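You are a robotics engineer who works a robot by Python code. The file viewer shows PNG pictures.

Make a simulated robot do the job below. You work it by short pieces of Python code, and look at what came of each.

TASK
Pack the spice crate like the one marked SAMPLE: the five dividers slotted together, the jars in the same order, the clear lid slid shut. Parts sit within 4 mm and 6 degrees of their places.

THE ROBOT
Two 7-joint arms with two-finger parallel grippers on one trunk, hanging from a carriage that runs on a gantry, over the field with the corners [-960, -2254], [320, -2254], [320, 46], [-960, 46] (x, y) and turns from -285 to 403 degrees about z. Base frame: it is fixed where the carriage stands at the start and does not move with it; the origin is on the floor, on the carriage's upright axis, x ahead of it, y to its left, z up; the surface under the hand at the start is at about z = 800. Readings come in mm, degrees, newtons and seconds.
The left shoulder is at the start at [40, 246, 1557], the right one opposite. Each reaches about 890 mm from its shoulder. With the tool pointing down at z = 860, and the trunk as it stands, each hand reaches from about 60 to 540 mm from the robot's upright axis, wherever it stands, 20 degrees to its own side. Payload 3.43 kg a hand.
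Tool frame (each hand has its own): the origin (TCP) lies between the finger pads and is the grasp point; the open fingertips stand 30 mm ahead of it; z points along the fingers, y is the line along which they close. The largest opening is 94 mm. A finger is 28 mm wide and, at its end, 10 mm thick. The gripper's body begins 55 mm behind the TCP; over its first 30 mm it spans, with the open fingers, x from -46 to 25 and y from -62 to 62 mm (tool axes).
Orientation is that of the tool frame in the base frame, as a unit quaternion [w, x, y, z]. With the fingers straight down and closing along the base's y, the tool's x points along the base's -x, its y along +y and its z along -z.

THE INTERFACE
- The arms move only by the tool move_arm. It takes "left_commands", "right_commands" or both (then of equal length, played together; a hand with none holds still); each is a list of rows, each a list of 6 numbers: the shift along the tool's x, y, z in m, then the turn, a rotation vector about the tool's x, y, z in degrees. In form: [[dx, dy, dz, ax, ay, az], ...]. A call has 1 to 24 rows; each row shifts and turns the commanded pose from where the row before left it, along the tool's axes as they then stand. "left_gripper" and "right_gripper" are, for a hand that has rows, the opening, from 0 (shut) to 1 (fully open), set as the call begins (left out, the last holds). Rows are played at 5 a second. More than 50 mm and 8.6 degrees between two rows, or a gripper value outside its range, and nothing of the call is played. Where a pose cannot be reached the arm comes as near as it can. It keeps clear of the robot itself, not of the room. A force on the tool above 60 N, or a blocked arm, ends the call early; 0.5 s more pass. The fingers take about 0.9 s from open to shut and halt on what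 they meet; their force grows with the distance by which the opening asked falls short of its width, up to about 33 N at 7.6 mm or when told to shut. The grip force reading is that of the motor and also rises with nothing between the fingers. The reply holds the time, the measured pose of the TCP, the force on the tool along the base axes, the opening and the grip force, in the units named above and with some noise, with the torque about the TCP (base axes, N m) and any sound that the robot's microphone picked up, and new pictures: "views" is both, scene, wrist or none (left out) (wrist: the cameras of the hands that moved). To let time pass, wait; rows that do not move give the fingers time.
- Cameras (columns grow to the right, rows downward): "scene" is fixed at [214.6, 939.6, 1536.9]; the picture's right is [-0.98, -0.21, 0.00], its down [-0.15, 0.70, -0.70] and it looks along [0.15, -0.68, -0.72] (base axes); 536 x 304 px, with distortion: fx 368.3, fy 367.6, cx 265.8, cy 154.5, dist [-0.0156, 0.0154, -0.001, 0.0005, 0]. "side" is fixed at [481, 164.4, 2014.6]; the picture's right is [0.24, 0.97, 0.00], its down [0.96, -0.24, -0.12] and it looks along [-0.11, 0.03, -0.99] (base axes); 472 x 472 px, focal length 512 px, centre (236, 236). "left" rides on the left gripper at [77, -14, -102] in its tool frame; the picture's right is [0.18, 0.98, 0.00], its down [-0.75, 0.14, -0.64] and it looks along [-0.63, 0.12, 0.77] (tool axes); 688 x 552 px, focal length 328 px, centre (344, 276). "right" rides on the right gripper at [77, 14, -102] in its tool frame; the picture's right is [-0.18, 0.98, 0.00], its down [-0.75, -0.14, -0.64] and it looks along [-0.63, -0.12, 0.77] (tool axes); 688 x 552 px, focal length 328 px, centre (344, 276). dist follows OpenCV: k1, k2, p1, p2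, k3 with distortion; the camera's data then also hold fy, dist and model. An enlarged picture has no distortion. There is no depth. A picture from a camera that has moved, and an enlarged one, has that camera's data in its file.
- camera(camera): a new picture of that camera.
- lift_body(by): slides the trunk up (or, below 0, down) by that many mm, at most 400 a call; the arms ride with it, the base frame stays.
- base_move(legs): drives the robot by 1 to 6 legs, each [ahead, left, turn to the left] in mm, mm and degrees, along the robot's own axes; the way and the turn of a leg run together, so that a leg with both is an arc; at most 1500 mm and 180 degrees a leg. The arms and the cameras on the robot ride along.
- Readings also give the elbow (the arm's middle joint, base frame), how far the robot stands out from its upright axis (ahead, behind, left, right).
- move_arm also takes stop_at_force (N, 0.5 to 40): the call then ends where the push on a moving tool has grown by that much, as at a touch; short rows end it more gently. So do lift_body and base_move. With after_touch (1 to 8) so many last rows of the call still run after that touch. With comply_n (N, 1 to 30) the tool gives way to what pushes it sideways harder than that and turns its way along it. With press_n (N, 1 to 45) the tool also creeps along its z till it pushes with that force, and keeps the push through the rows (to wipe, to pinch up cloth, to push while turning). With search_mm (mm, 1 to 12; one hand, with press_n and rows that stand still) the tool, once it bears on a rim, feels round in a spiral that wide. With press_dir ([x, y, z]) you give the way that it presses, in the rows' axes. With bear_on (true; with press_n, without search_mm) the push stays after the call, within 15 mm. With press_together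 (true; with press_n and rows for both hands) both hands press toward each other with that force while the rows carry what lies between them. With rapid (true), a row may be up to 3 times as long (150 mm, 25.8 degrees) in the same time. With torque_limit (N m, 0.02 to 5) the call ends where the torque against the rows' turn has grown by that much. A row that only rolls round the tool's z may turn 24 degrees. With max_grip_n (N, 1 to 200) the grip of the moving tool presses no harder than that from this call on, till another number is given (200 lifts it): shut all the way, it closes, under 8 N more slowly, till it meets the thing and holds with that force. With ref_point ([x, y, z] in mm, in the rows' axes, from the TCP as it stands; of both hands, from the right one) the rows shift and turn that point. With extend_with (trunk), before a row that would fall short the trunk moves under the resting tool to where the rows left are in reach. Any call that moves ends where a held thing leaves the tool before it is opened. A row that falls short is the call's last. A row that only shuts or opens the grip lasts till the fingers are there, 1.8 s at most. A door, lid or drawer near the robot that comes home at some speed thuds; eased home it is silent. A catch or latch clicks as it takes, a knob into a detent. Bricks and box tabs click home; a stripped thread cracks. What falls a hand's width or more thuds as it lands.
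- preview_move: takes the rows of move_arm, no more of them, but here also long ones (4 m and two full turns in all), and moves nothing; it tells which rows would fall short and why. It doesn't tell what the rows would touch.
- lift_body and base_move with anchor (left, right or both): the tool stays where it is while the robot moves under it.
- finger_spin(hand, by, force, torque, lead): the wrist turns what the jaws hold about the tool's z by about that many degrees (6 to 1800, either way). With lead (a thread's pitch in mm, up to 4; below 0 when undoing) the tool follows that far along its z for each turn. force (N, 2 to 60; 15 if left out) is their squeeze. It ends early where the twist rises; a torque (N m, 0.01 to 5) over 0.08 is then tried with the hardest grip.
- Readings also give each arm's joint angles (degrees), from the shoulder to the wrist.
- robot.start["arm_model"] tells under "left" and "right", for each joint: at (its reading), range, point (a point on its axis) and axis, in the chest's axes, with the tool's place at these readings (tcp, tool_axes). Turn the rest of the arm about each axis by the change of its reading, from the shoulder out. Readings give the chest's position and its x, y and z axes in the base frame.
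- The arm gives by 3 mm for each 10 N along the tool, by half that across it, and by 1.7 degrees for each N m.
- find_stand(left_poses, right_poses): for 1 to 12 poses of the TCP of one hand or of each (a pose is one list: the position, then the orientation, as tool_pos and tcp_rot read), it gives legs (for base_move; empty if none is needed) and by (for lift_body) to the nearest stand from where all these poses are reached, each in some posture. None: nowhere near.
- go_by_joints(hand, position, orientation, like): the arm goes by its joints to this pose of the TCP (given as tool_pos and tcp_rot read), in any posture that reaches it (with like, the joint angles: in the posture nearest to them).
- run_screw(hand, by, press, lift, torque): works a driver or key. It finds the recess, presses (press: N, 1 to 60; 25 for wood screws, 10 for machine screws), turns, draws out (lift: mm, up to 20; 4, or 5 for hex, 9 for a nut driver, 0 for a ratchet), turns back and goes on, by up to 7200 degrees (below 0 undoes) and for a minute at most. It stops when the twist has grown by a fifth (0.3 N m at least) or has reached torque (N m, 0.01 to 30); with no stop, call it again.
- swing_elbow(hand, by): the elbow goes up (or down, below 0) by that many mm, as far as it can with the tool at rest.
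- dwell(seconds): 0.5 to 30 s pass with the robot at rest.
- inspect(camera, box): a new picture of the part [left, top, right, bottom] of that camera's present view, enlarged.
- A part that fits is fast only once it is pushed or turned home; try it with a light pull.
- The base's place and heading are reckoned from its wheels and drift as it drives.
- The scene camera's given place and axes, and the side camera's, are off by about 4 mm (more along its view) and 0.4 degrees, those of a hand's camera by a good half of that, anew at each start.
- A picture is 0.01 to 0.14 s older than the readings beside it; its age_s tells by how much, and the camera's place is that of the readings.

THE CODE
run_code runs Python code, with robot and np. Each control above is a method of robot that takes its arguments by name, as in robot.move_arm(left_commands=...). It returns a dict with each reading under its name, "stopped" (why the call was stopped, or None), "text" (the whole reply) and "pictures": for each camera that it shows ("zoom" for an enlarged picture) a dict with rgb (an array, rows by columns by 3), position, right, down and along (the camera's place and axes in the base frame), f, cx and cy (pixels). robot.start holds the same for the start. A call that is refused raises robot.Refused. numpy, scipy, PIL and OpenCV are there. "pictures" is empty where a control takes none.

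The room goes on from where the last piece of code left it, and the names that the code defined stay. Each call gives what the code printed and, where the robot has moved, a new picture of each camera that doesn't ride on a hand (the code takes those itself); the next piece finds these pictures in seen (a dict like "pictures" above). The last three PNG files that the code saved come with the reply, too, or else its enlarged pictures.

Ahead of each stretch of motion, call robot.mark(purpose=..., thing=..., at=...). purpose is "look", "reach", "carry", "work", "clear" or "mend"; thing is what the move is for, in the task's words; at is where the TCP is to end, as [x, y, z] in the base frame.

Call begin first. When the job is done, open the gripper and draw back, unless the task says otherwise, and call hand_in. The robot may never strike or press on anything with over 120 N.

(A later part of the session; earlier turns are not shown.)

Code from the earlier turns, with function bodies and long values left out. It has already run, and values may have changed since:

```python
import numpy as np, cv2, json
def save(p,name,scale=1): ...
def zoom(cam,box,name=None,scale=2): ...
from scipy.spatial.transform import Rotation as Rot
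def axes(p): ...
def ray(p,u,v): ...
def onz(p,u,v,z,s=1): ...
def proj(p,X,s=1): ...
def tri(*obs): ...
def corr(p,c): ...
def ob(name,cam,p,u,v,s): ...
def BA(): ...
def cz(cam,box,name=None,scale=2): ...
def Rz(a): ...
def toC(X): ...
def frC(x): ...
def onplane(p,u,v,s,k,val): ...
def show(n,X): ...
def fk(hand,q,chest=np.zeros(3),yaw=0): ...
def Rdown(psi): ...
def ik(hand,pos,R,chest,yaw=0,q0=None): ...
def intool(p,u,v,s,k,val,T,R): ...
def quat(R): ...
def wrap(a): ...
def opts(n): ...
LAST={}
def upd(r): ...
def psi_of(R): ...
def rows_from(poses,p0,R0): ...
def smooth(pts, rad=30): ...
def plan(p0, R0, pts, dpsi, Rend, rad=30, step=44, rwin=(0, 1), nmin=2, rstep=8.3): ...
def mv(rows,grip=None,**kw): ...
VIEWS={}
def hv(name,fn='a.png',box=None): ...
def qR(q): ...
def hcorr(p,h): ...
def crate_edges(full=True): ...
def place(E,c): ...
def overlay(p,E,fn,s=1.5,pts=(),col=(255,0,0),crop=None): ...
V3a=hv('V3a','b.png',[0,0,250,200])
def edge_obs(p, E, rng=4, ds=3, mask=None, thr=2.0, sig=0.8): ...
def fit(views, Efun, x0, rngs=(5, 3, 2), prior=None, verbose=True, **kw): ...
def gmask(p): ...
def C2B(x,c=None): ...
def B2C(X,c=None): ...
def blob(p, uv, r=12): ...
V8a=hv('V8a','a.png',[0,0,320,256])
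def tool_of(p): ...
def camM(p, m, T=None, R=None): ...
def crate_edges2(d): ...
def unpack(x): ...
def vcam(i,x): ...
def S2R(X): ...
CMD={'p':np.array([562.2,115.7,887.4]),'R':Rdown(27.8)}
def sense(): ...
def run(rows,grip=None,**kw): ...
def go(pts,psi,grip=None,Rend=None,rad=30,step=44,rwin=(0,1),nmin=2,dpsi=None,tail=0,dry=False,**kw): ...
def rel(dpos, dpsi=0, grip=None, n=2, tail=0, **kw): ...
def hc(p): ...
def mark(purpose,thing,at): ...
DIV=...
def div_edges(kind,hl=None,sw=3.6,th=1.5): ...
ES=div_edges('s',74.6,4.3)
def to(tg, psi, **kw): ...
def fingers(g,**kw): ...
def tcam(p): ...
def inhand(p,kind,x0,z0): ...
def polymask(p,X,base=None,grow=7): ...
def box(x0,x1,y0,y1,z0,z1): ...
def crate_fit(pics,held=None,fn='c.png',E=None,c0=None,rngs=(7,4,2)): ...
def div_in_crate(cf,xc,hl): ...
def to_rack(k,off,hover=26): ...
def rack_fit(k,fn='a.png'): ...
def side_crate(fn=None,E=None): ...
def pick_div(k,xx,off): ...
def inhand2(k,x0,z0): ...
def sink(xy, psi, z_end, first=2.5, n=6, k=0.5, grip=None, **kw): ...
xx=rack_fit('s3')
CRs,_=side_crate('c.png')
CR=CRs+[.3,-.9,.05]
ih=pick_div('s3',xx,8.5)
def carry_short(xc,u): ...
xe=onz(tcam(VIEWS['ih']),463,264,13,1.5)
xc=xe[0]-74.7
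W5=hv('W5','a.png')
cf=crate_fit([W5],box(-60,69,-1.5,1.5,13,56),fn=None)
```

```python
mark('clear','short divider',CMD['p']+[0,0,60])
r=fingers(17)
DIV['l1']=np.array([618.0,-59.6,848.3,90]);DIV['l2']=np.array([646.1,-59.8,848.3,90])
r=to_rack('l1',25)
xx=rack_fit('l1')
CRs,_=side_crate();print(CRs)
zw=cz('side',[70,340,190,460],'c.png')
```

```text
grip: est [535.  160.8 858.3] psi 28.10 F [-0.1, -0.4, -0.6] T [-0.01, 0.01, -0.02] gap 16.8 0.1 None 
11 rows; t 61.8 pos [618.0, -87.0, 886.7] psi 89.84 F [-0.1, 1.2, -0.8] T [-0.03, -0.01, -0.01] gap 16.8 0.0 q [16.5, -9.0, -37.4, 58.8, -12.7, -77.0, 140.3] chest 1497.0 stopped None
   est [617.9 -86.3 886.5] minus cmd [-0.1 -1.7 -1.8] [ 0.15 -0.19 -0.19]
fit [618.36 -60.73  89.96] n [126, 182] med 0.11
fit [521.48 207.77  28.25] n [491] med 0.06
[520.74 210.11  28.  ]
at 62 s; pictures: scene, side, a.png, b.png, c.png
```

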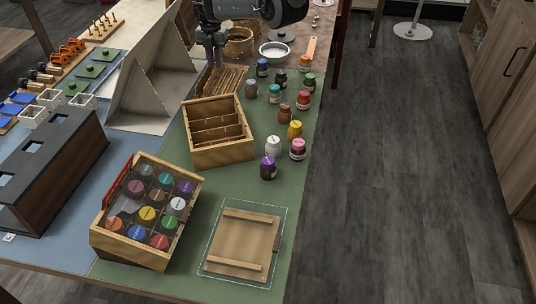

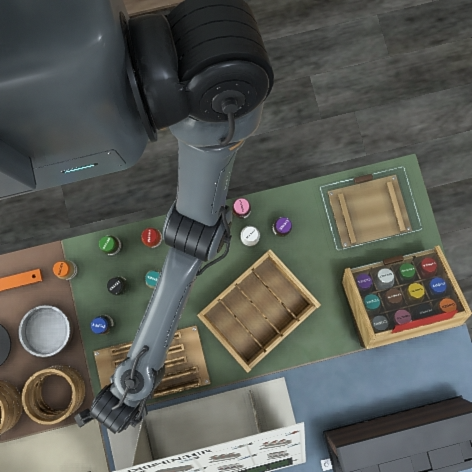

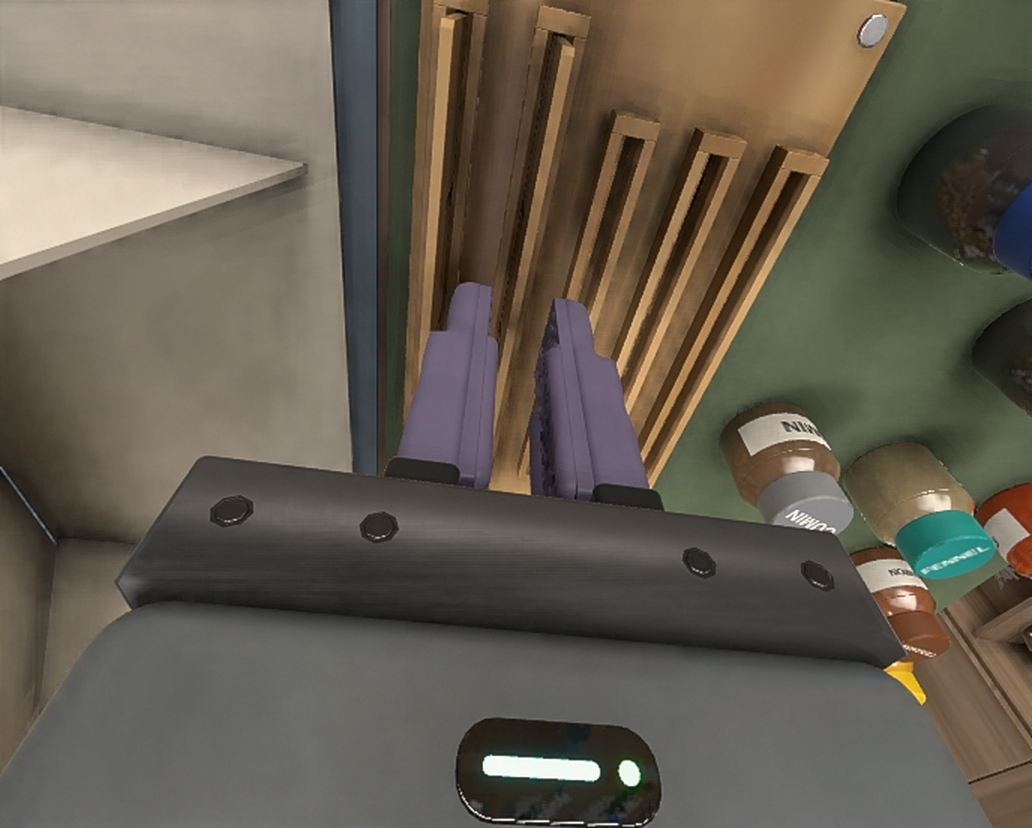

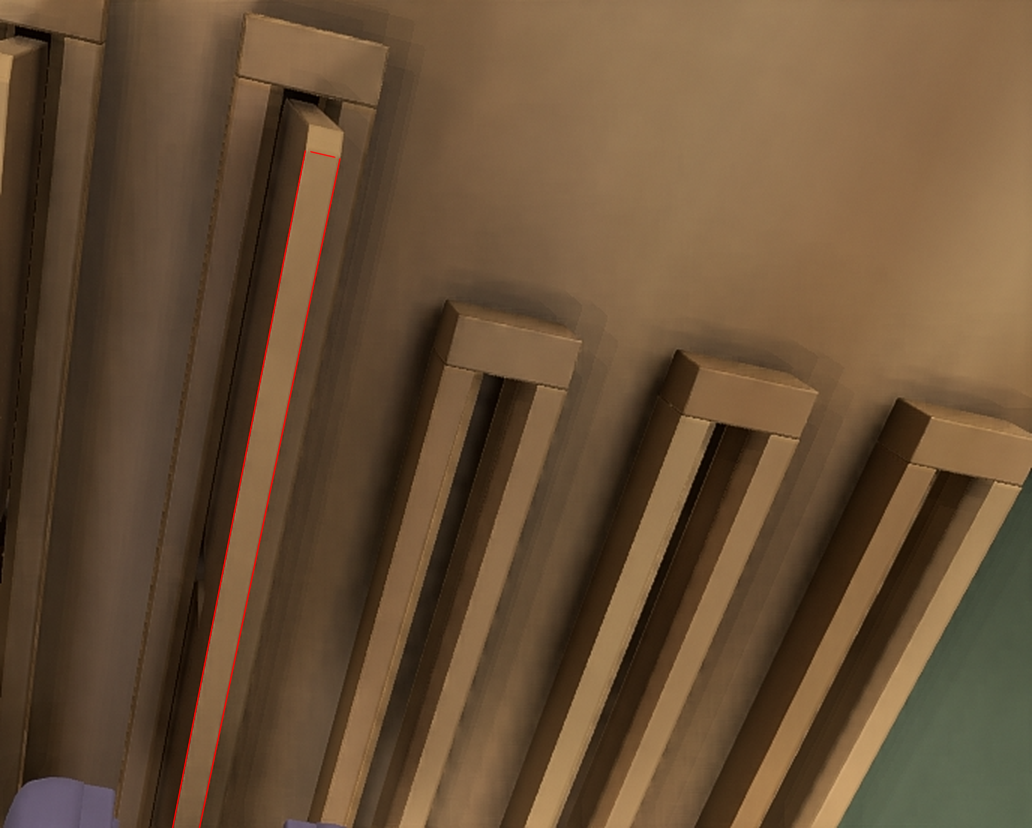

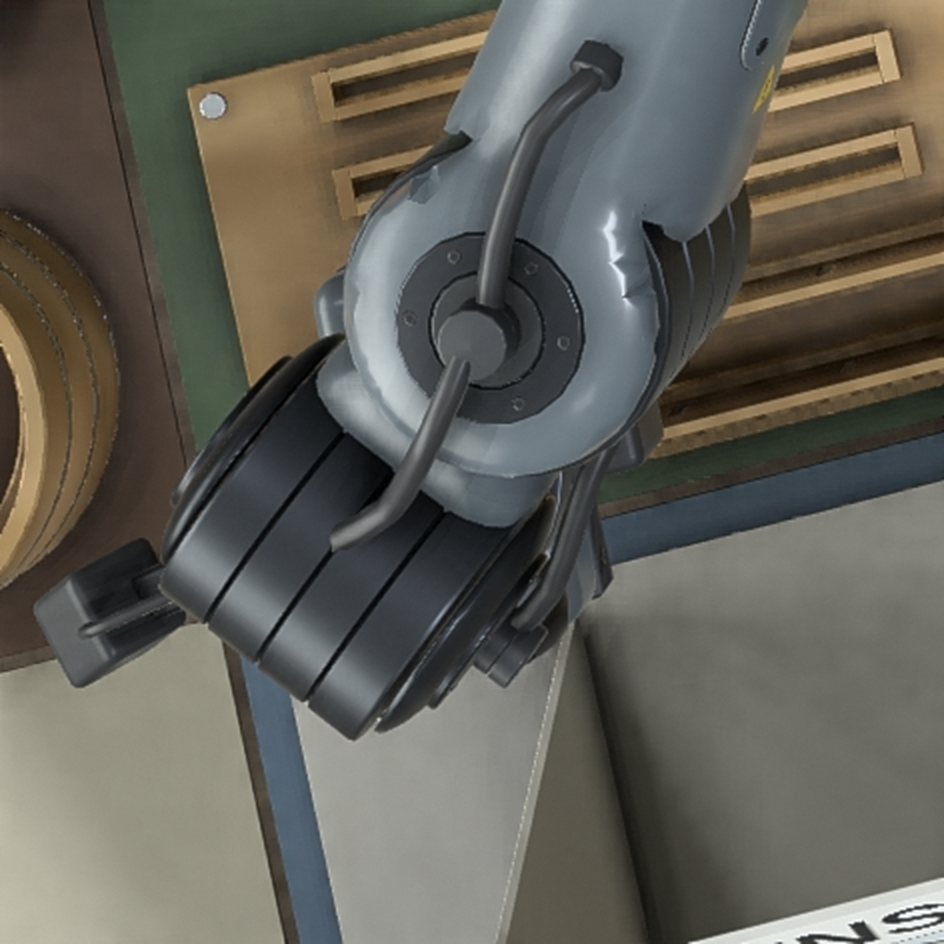

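```python
def onx(p,u,v,x,s=1.5):
    o,d=ray(p,u/s,v/s);return o+d*(x-o[0])/d[0]
b=hc(V8a);xf=onz(b,459,641,848.3,1.5)[0];print(xf)
print('V8a',[onx(b,*uv,xf).round(1) for uv in [(459,641),(474,644),(556,560),(176,390),(207,406),(238,364),(265,381)]])
b=hc(V3a);xf=onz(b,744,385,848.3,1.5)[0];print(xf)
print('V3a',[onx(b,*uv,xf).round(1) for uv in [(744,385),(762,391),(842,342),(430,31),(468,60),(492,26),(525,55)]])
a=hc(VIEWS['wa']);print('near end',onz(a,322,154,848.3,1.5),onz(a,326,128,846.1,1.5))
r=to([xx[0],-60.2-25,862.3],xx[2],n=3,stop_at_force=8)
assert r['stopped'] is None
r=fingers(0)
pa=hv('ih','a.png',[270,0,520,200])
```

```text
615.5454097510583
V8a [array([615.5,  36.9, 848.3]), array([615.5,  38.6, 847.2]), array([615.5,  38.4, 816.8]), array([615.5, -10.5, 829.6]), array([615.5,  -6.8, 829.2]), array([615.5, -10.5, 815.6]), array([615.5,  -6.7, 815.8])]
616.0594215079308
V3a [array([616.1,  37.6, 848.3]), array([616.1,  39.1, 846.2]), array([616.1,  39.1, 815. ]), array([616.1, -10.2, 829.1]), array([616.1,  -6.4, 828.1]), array([616.1, -10.6, 814.3]), array([616.1,  -6.5, 814.1])]
near end [ 618.37 -156.15  848.3 ] [ 618.27 -157.81  846.1 ]
3 rows; t 63.3 pos [617.0, -84.3, 862.9] psi 89.76 F [-0.4, 1.1, 0.6] T [-0.01, -0.01, 0.02] gap 16.8 0.0 q [18.8, -9.3, -38.5, 52.1, -14.5, -71.9, 142.7] chest 1496.7 stopped None
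   est [617.4 -84.7 862.8] minus cmd [-1.1 -1.  -1. ] [ 0.03 -0.07 -0.45]
grip: est [617.3 -84.8 862.7] psi 89.68 F [0.3, 0.1, 0.0] T [0.05, -0.01, 0.0] gap 1.6 32.8 None
at 64 s; pictures: scene, side, a.png
```

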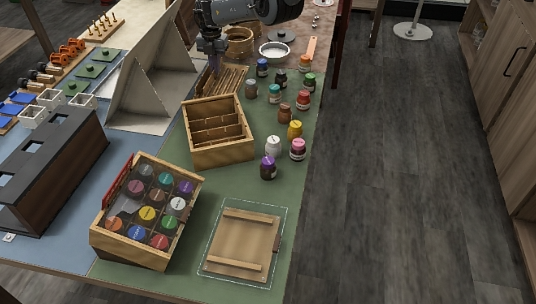

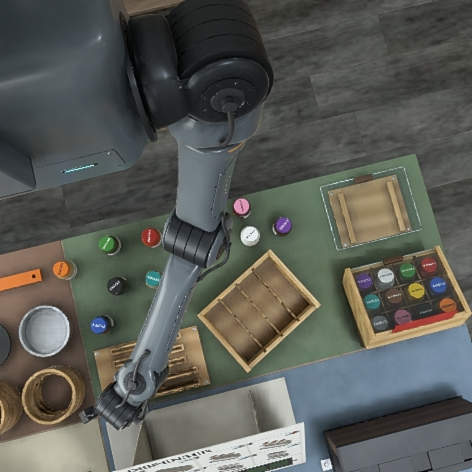

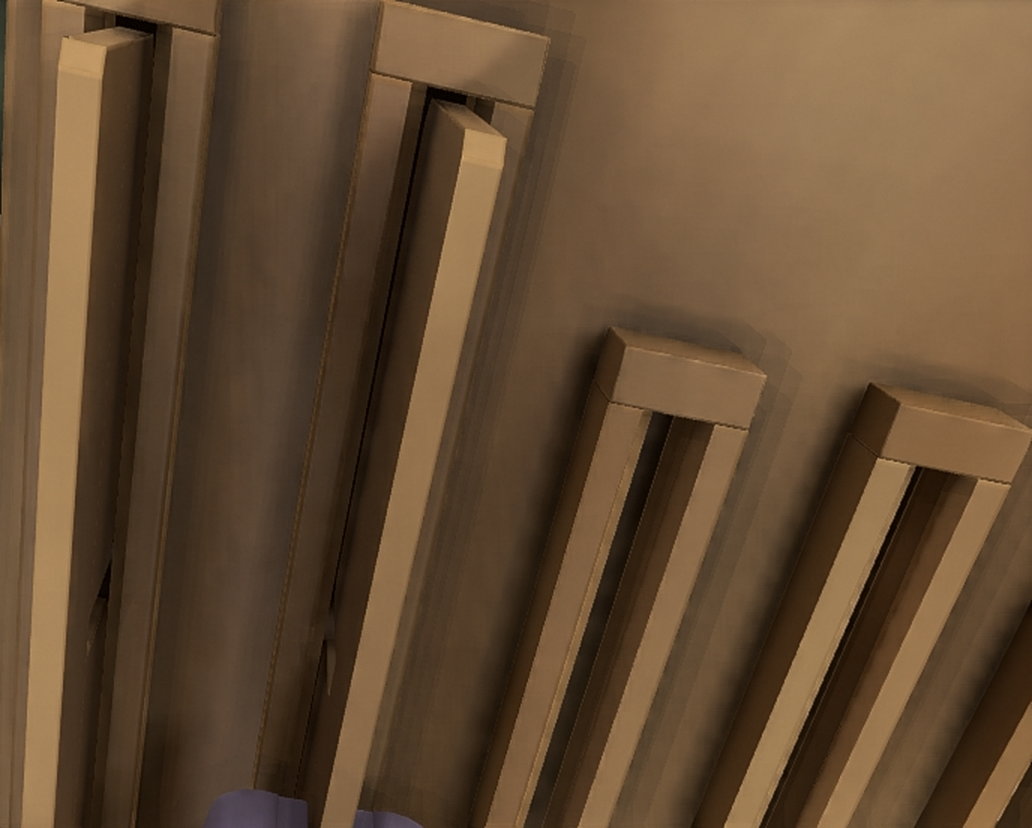

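```python
xe=onz(tcam(pa),482,165,14.4,1.5);print(xe,onz(tcam(pa),487,135,16,1.5));xc=xe[0]-95.8
CR=CRs+[.2,-1.0,0]
def short_tops(us=(-50.08,0,50.08),z=846.4):
    return np.concatenate([ES+[0,u,z] for u in us])
def carry_long(xc,w):
    tg=C2B([w,xc,938])
    mark('carry','long divider',C2B([w,xc,860]))
    r=go([CMD['p']+[0,0,88],np.r_[tg[:2],956],tg],CR[2]+90,rad=[52,16],rwin=(.16,.92))
    p=hv('w','a.png');pa=hv('wa','b.png',[270,0,520,200])
    cf=crate_fit([p,pa],box(-60,73,-1.5,1.5,13,56),fn='c.png')
    print(div_in_crate(cf,xc,97.4),psi_of(LAST['eR'])-cf[2]-90);return cf
cf=carry_long(xc,25)
```

```text
[71.05 -0.16 14.4 ] [72.68 -0.08 16.  ]
10 rows; t 66.5 pos [556.7, 199.5, 937.6] psi 117.90 F [0.0, 1.0, 0.0] T [0.0, -0.02, -0.02] gap 1.5 33.0 q [-11.1, -0.6, 4.0, 101.0, -23.1, -90.1, 136.8] chest 1497.2 stopped None
   est [556.1 199.  937.6] minus cmd [ 1.5  0.  -0.4] [ 0.22  0.25 -0.19]
fit [520.59 208.18  28.09   0.36] n [426, 36] med 0.15
[array([ 26.6, -97.2, 882.2]), array([ 27.5,  97.6, 883.2])] -0.2753884855860633
at 67 s; pictures: scene, side, a.png, b.png, c.png
```

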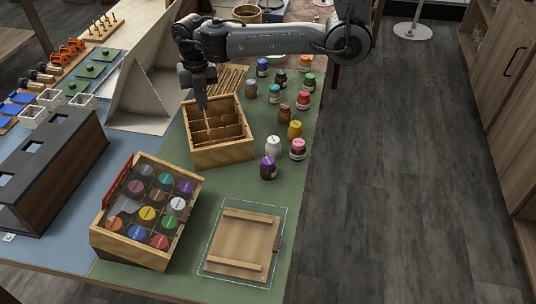

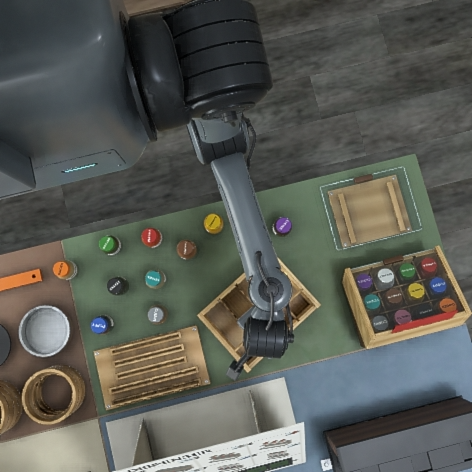

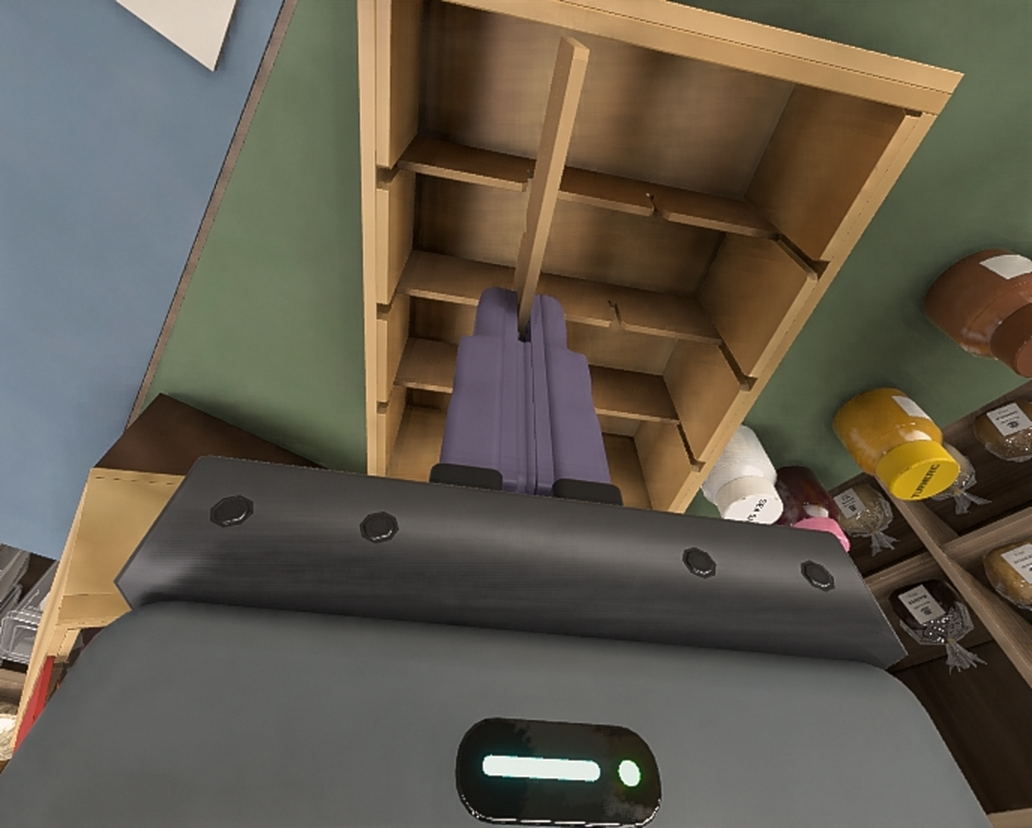

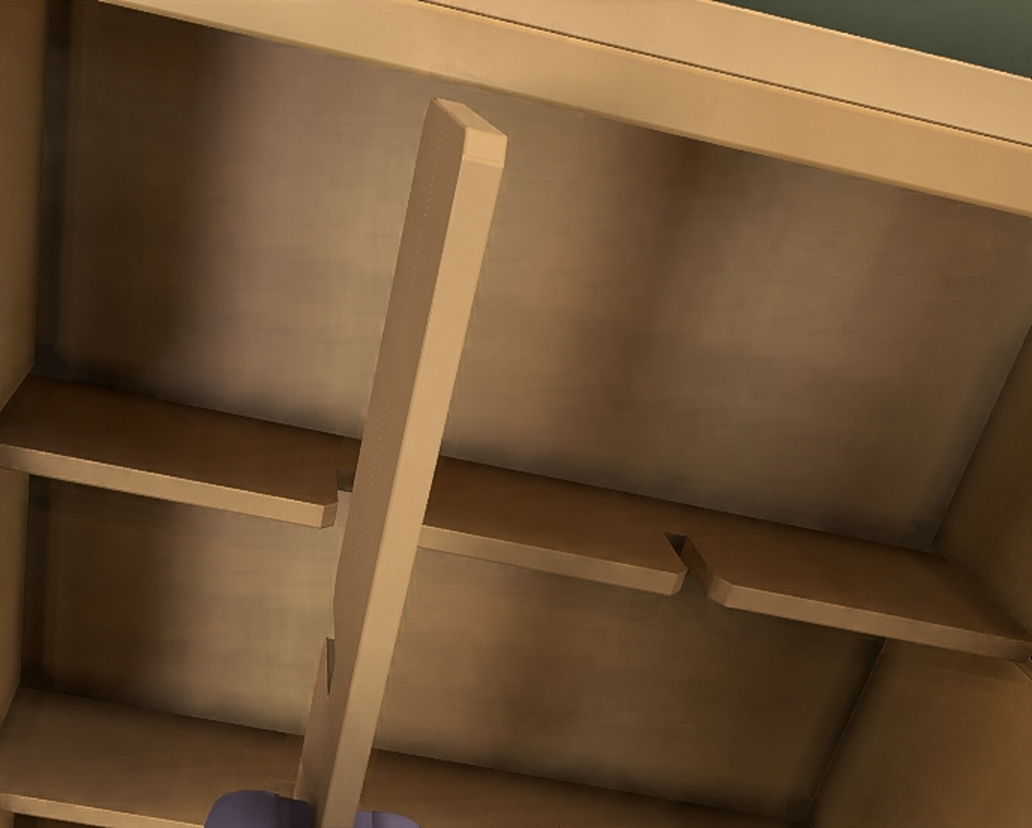

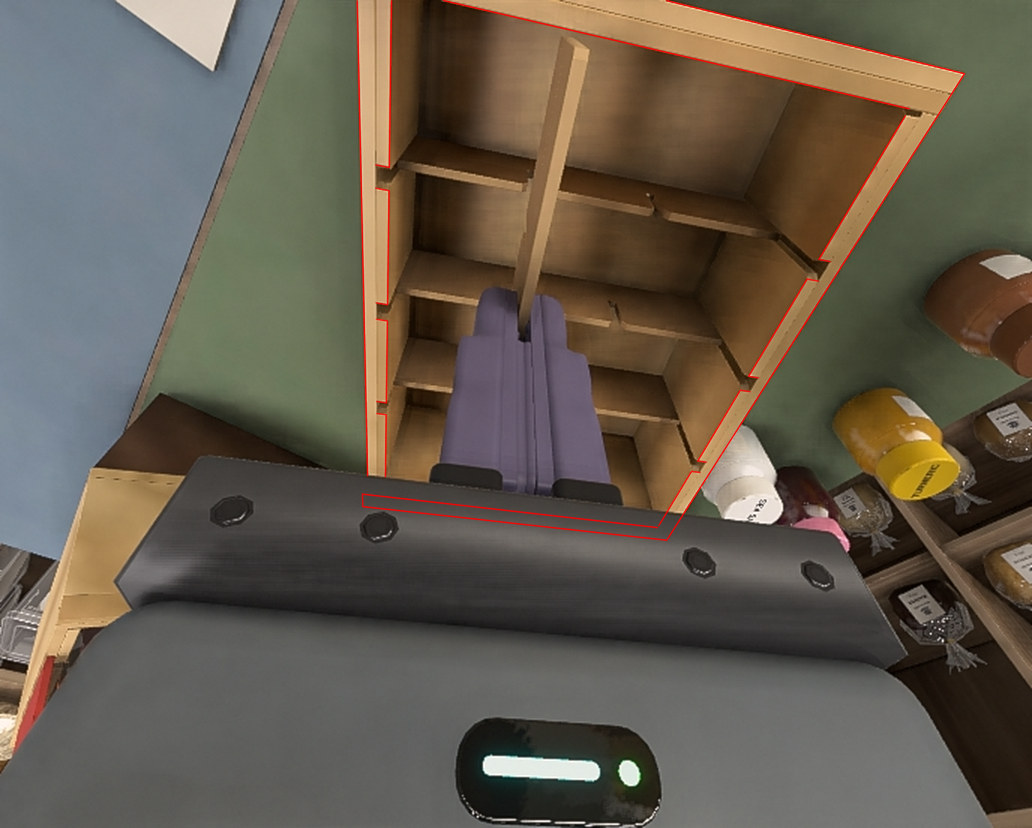

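```python
a=hc(VIEWS['wa']);sl=[B2C(onz(a,*uv,846.7,1.5),cf).round(1) for uv in [(322,516),(672,584),(726,597)]];print(sl)
dw=np.mean([sl[0][0]-29.3,(sl[1][0]+sl[2][0])/2+25]);print(dw)
r=sink(C2B([25+np.clip(dw,-1,1)*.6,xc,0],cf),cf[2]+90,859.0,stop_at_force=6)
W5=hv('W5','a.png')
cf=crate_fit([W5],box(-60,73,-1.5,1.5,13,56),fn=None)
print(div_in_crate(cf,xc,97.4),psi_of(LAST['eR'])-cf[2]-90)
```

```text
[array([ 28.8, -50.1, 846.7]), array([-20.6, -50. , 846.7]), array([-28.7, -49.7, 846.7])]
-0.07499999999999929
   correction [-1.2 -0.9] 0.2
7 rows; t 70.7 pos [555.0, 200.1, 860.6] psi 117.90 F [-1.2, -0.4, -0.1] T [-0.02, 0.0, 0.01] gap 1.5 32.9 q [-8.9, 4.4, -2.0, 86.7, -17.8, -77.1, 137.8] chest 1497.1 stopped stopped in row 7 (left hand): the force on the tool changed by as much as was asked; the commanded pose now lies on the row's line, as far along as the tool got
   >> stopped in row 7 (left hand): the force on the tool changed by as much as was asked; the commanded pose now lies on the row's line, as far along as the tool got
   est [554.8 200.1 860.8] minus cmd [1.2 2.  1.7] [ 0.26  0.07 -0.32]
fit [520.5  209.67  28.12   0.51] n [205] med 0.2
[array([ 25.5, -97. , 805.5]), array([ 26.4,  97.8, 806.4])] -0.27425693357209013
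at 71 s; pictures: scene, side, a.png
```

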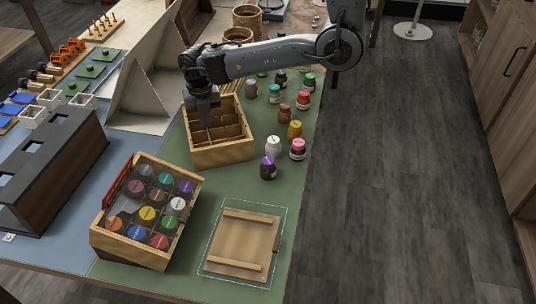

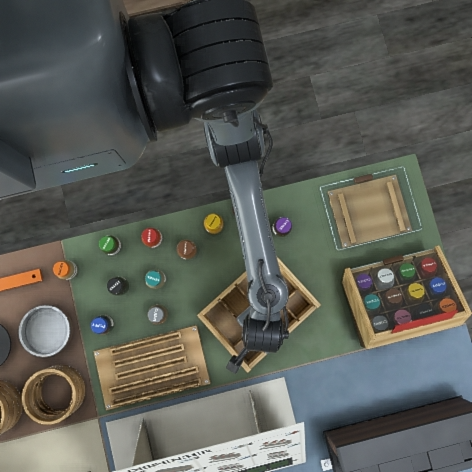

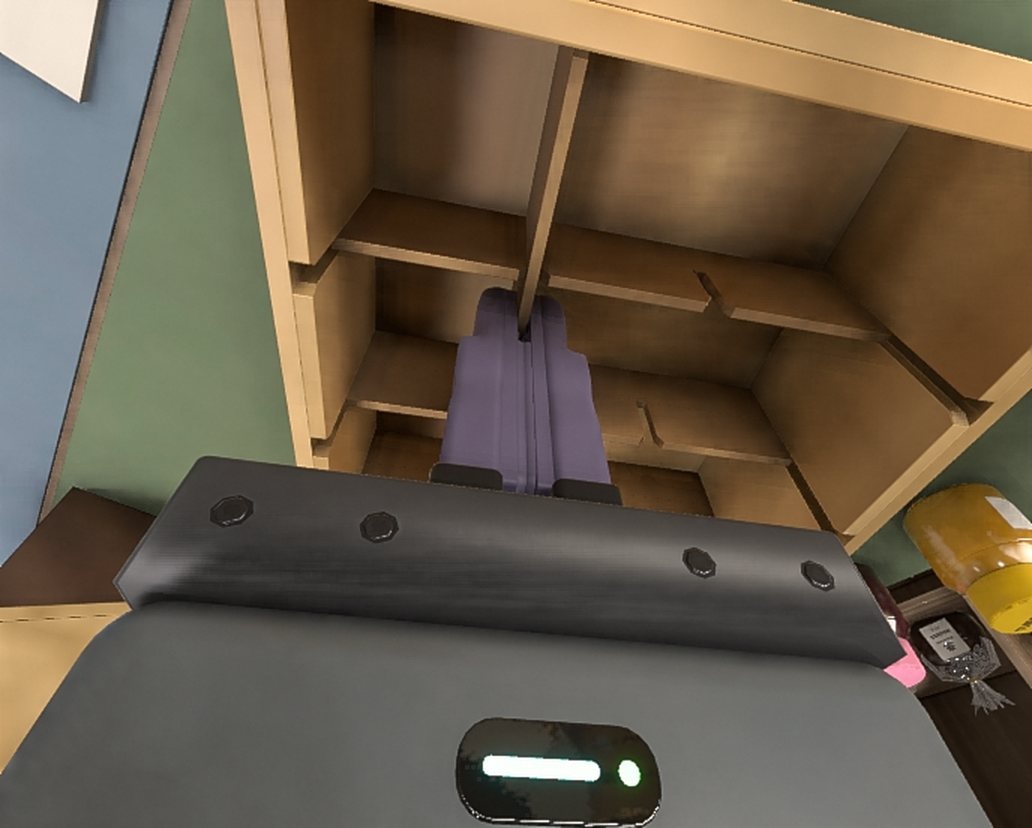

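```python
mark('clear','long divider',CMD['p']+[0,0,60])
r=fingers(17)
EL=div_edges('l',95.8)
DIV['l2']=np.array([646.0,-60.2,848.3,90])
r=to_rack('l2',25)
xx=rack_fit('l2')
CRs,_=side_crate('c.png');print(CRs)
```

```text
grip: est [554.7 200.1 860.8] psi 117.84 F [0.3, 0.6, 0.2] T [0.01, 0.0, -0.03] gap 16.7 0.0 None 
10 rows; t 74.3 pos [643.6, -85.7, 889.8] psi 90.16 F [0.0, -0.5, 0.2] T [0.02, -0.03, -0.01] gap 16.7 0.1 q [21.3, -10.6, -35.3, 52.3, -16.3, -75.1, 142.3] chest 1497.5 stopped None
   est [643.1 -86.3 889.6] minus cmd [-2.9 -1.1  1.3] [-0.18  0.    0.16]
fit [645.61 -59.74  90.07] n [129, 160] med 0.16
fit [521.47 207.7   28.23] n [491] med 0.06
[520.73 210.04  27.98]
at 74 s; pictures: scene, side, a.png, b.png, c.png
```

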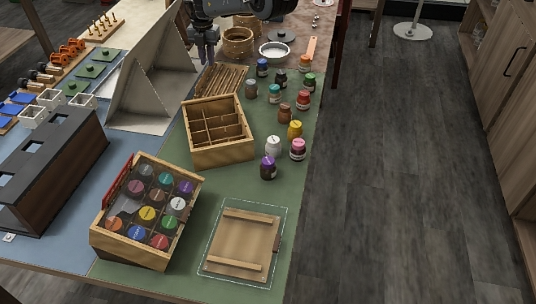

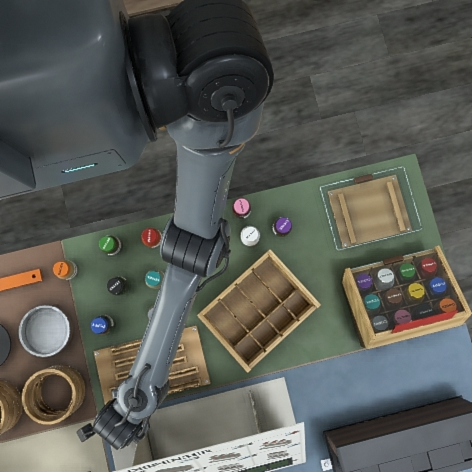

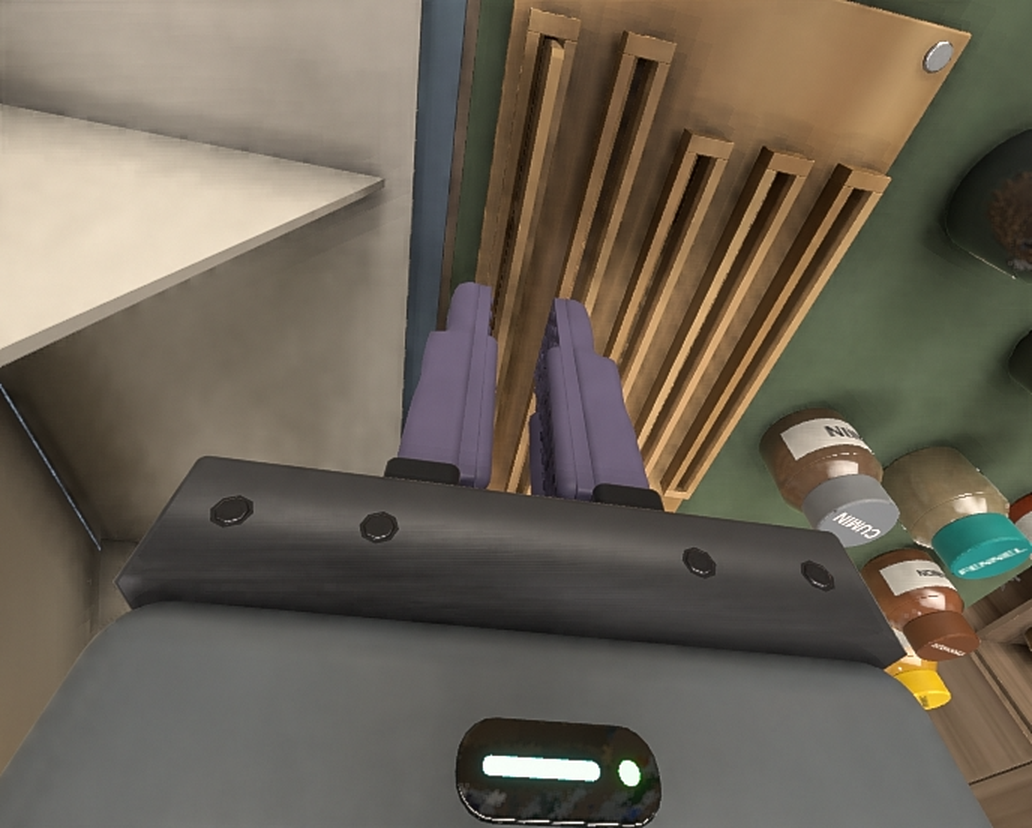

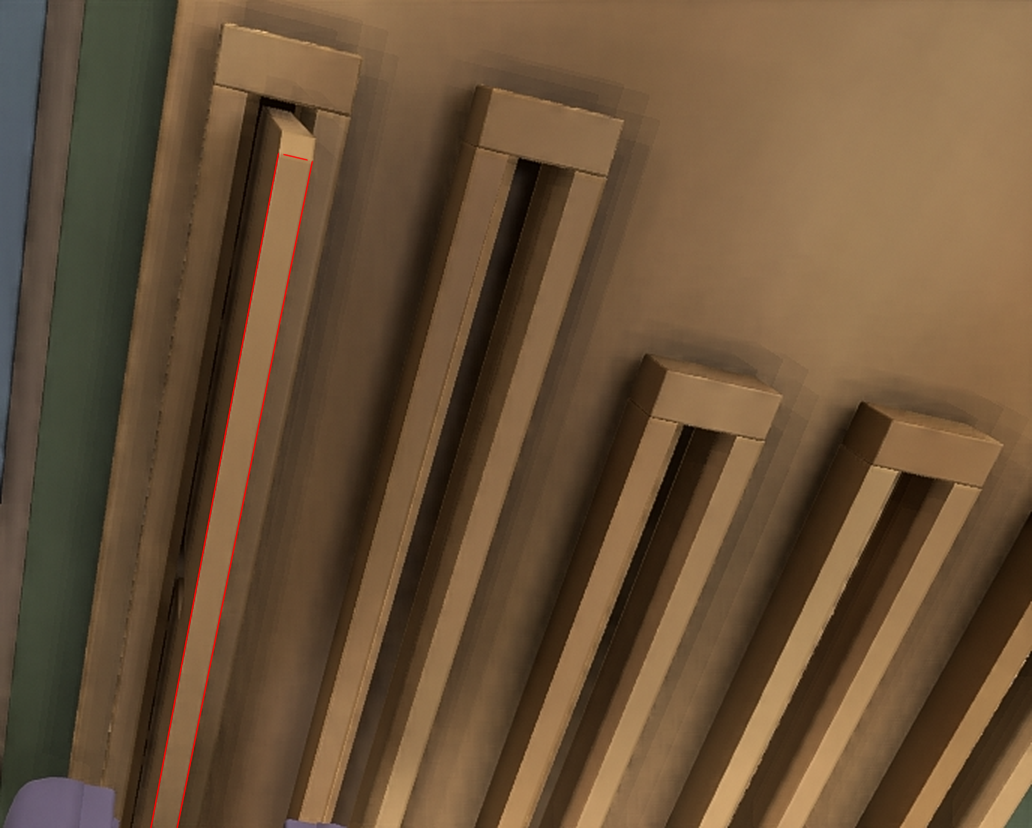

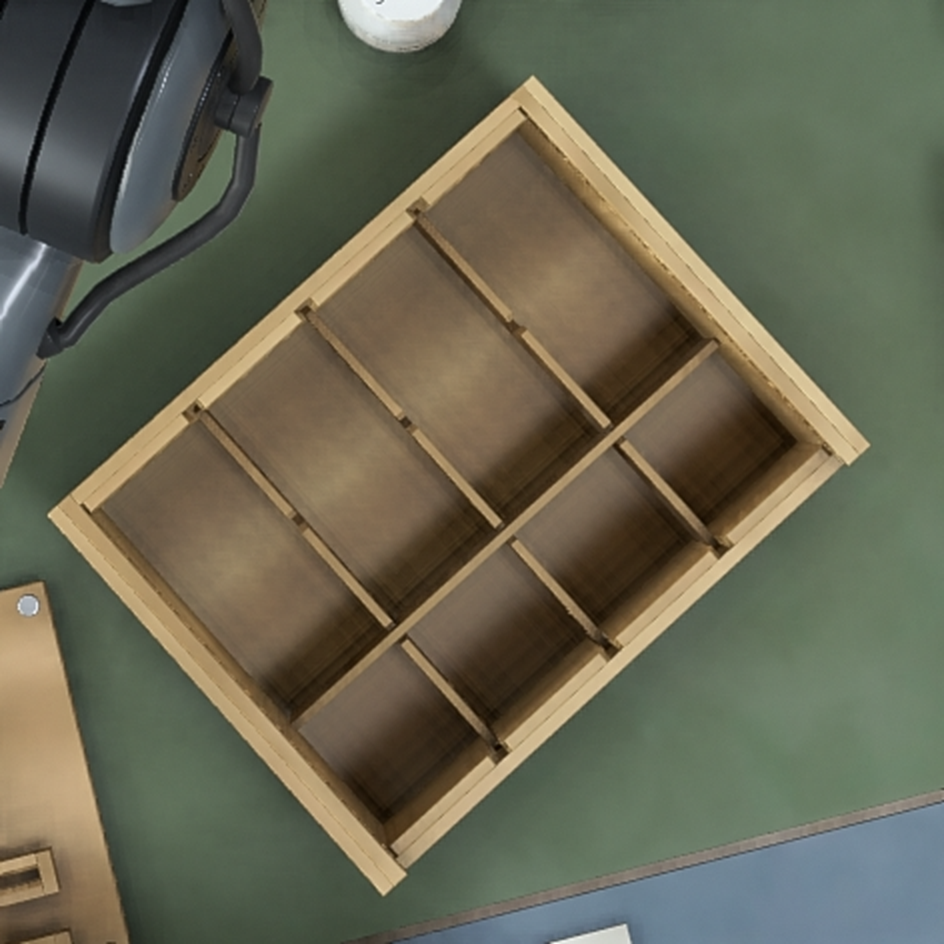

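```python
def run(rows,grip=None,**kw):
    r=mv(rows,grip,**kw);sense()
    p,R=CMD['p'].copy(),CMD['R'].copy();path=[(p.copy(),R.copy())]
    for w in rows:
        p=p+R@np.array(w[:3])*1000;R=R@Rot.from_rotvec(np.radians(w[3:])).as_matrix();path.append((p.copy(),R.copy()))
    if r['stopped'] is not None:
        best=None
        for (a,Ra),(b,Rb) in zip(path[:-1],path[1:]):
            L=np.linalg.norm(b-a)
            if L<1e-6: continue
            t=np.clip((LAST['ep']-a)@(b-a)/L**2+.7/L,0,1);q=a+t*(b-a);d=np.linalg.norm(q-LAST['ep'])
            if best is None or d<best[0]: best=(d,q,Rb)
        if best: p,R=best[1],best[2]
    e=LAST['ep']-p;er=Rot.from_matrix(LAST['eR']@R.T).as_rotvec(degrees=True)
    print('   est',LAST['ep'].round(1),'minus cmd',e.round(1),er.round(2))
    k=1 if any(k in kw for k in('press_n','comply_n')) else .15
    CMD['p']=p+k*e;CMD['R']=Rot.from_rotvec(np.radians(er*k)).as_matrix()@R
    return r
CMD['p']=CMD['p']+.55*(LAST['ep']-CMD['p'])
r=sink([xx[0],xx[1]-25],xx[2],862.3,first=6,n=2,stop_at_force=8)
assert r['stopped'] is None
r=fingers(0)
pa=hv('ih','a.png',[270,0,520,200])
```

```text
correction [2.  1.4] -0.03
3 rows; t 75.9 pos [645.5, -85.8, 861.9] psi 90.16 F [0.0, -0.3, 0.3] T [0.0, -0.03, -0.04] gap 16.7 0.1 q [24.7, -11.7, -36.9, 42.8, -16.7, -68.5, 143.7] chest 1497.3 stopped None
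   est [645.9 -85.8 862.7] minus cmd [-0.3 -1.3  0.6] [-0.16  0.05  0.11]
grip: est [645.7 -85.7 862.4] psi 90.10 F [-0.3, 0.1, 0.2] T [0.04, 0.01, 0.02] gap 1.9 32.7 None
at 77 s; pictures: scene, side, a.png
```

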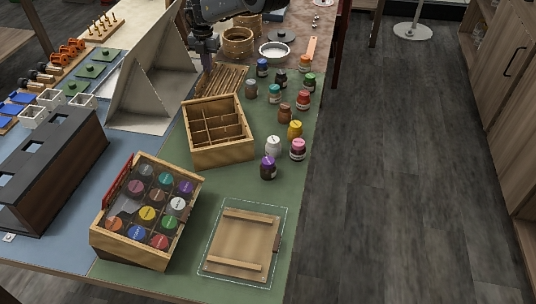

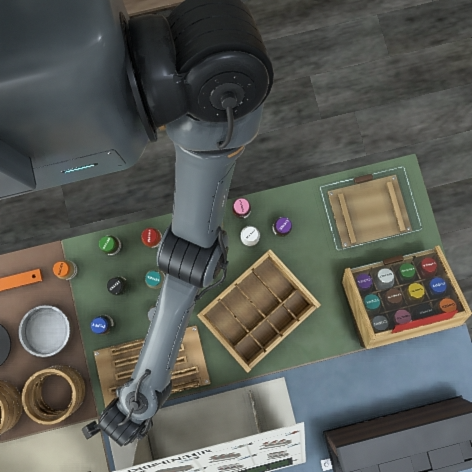

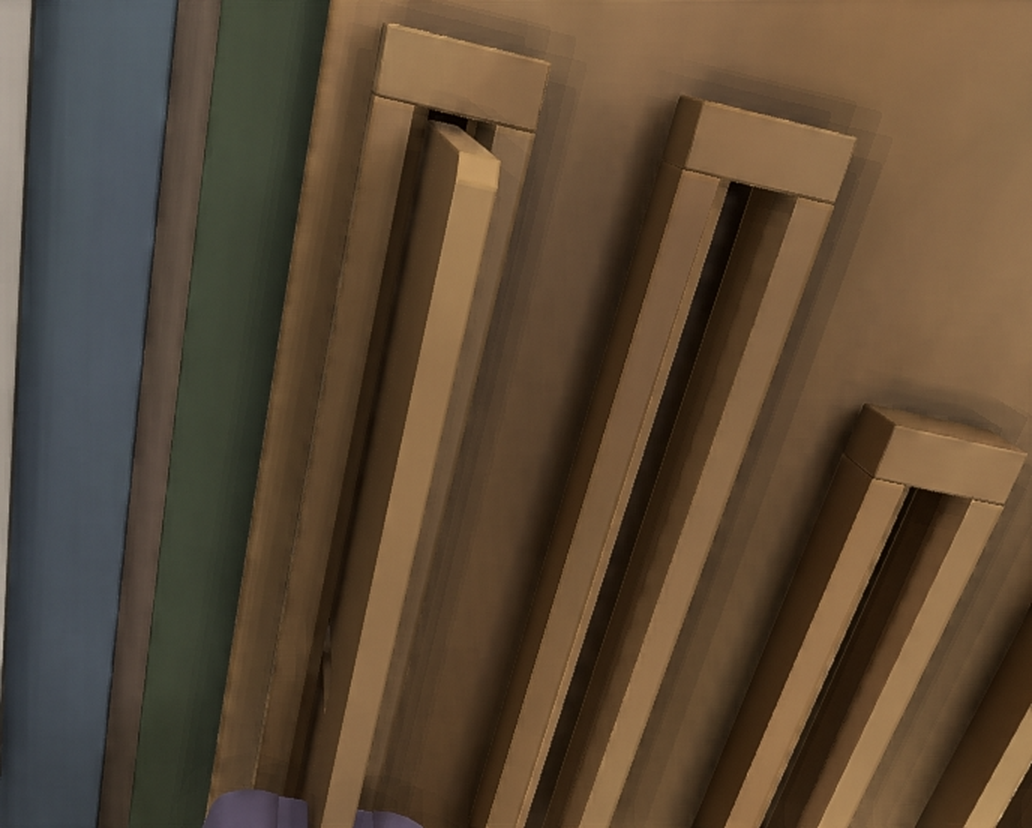

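```python
xe=onz(tcam(pa),476,186,14.1,1.5);print(xe);xc=xe[0]-95.8
CR=CRs+[0,-1.0,.05]
cf=carry_long(xc,-24.7)
```

```text
[69.82 -0.29 14.1 ]
10 rows; t 79.2 pos [509.7, 173.4, 935.5] psi 118.31 F [0.7, -0.1, -0.4] T [-0.01, 0.01, 0.01] gap 1.8 32.8 q [-18.9, 1.0, -1.3, 107.4, -21.6, -88.2, 141.2] chest 1498.5 stopped None
   est [509.7 172.5 935.9] minus cmd [-1.4 -2.  -2.1] [-0.13 -0.19  0.19]
fit [520.99 208.91  28.17  -0.37] n [351, 112] med 0.18
[array([-27. , -98.4, 881.2]), array([-27.2,  96.4, 880.5])] 0.052954098115051806
at 79 s; pictures: scene, side, a.png, b.png, c.png
```

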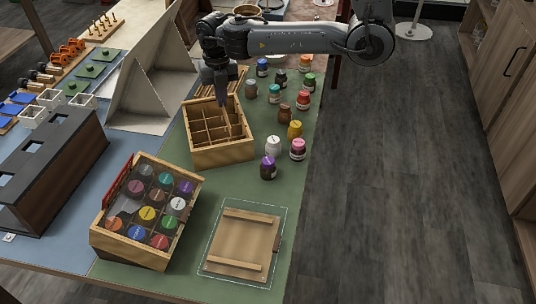

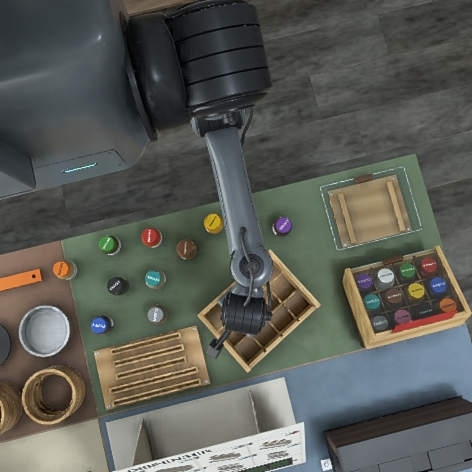

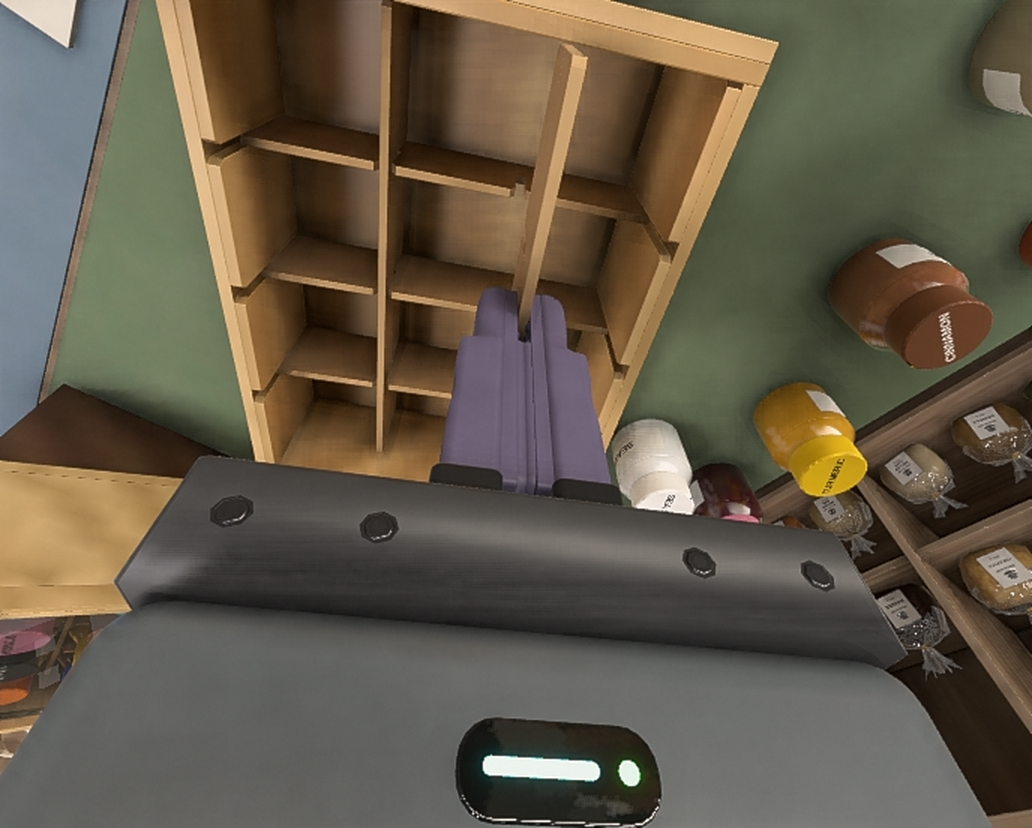

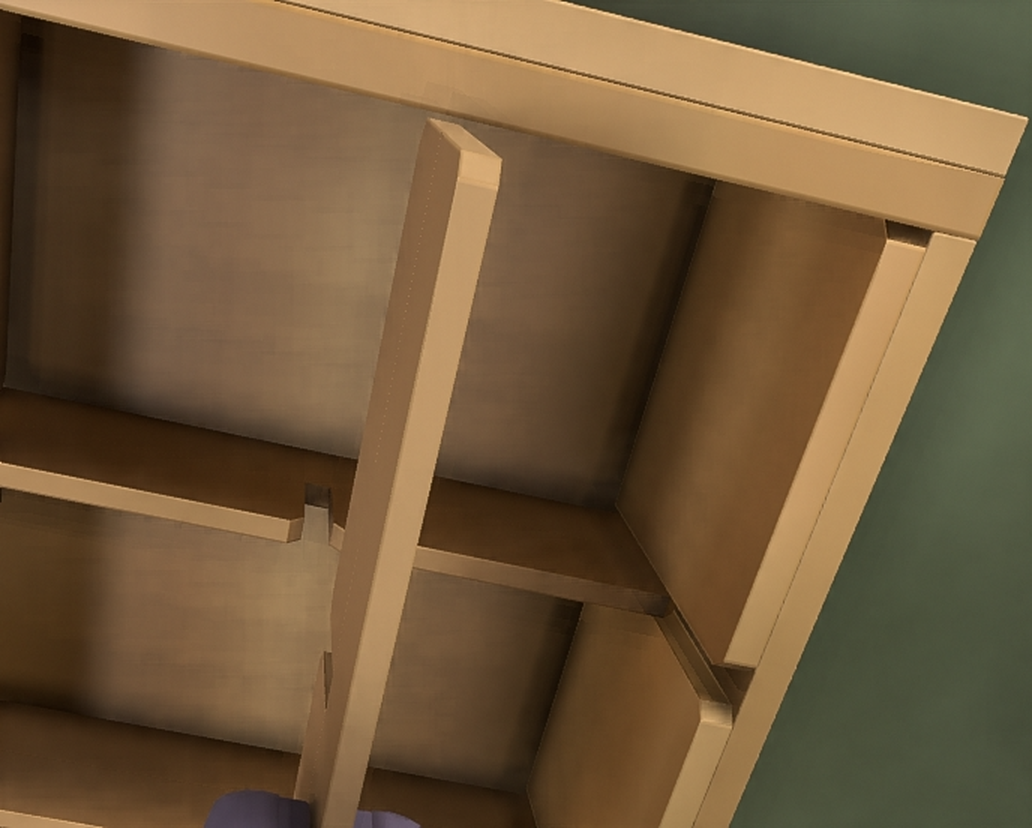

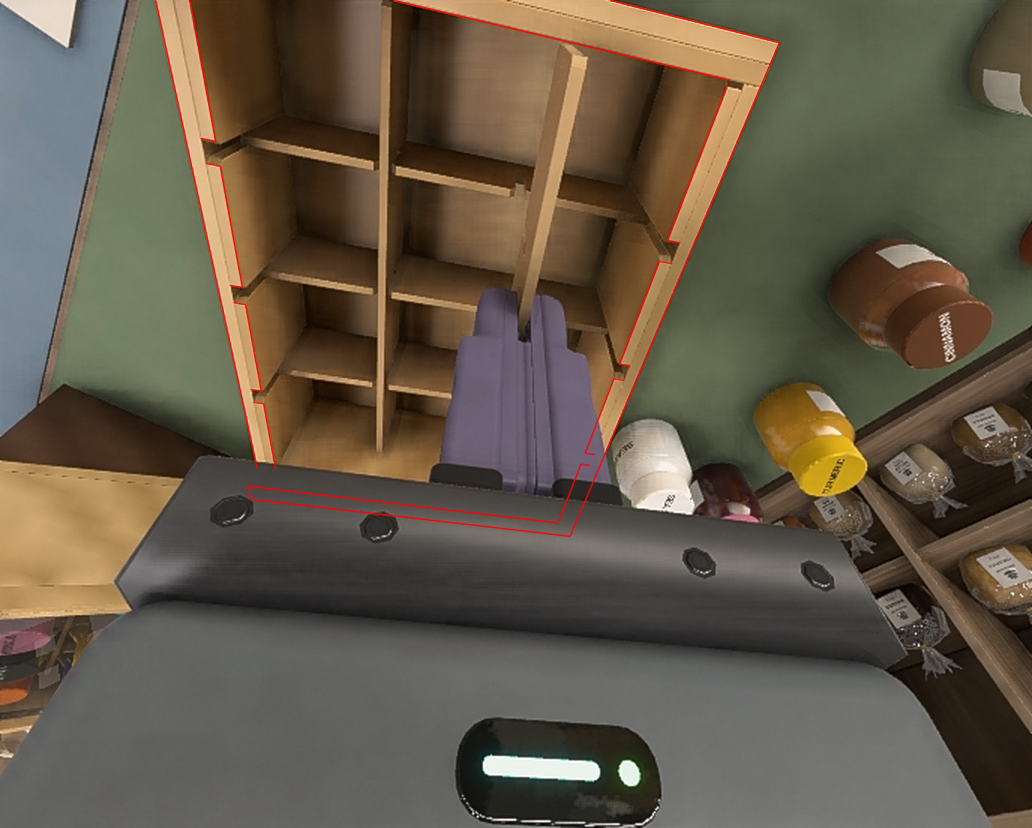

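```python
a=hc(VIEWS['wa']);sl=[B2C(onz(a,*uv,z,1.5),cf).round(1) for uv,z in [((289,531),846.3),((317,527),844)]];print(sl)
r=sink(C2B([-24.6,xc,0],cf),cf[2]+90,858.5,stop_at_force=6)
W5=hv('W5','a.png')
cf=crate_fit([W5],box(-60,73,-1.5,1.5,13,56),fn=None)
print(div_in_crate(cf,xc,97.4),psi_of(LAST['eR'])-cf[2]-90)
```

```text
[array([-20.8, -50.5, 846.3]), array([-24.6, -51. , 844. ])]
   correction [1.3 1. ] 0.03
7 rows; t 83.2 pos [513.0, 172.6, 859.9] psi 118.31 F [0.4, -0.1, 1.2] T [0.0, -0.04, 0.03] gap 1.8 32.9 q [-14.8, 6.5, -7.1, 92.3, -19.0, -75.9, 145.2] chest 1498.7 stopped stopped in row 7 (left hand): the force on the tool changed by as much as was asked; the commanded pose now lies on the row's line, as far along as the tool got
   >> stopped in row 7 (left hand): the force on the tool changed by as much as was asked; the commanded pose now lies on the row's line, as far along as the tool got
   est [513.4 172.5 860.1] minus cmd [ 1.2 -2.7  0.7] [-0.16 -0.12  0.14]
fit [521.56 207.41  28.33   0.04] n [231] med 0.21
[array([-23.9, -98.5, 805.3]), array([-23.5,  96.3, 804.7])] -0.10468869397557512
at 83 s; pictures: scene, side, a.png
```

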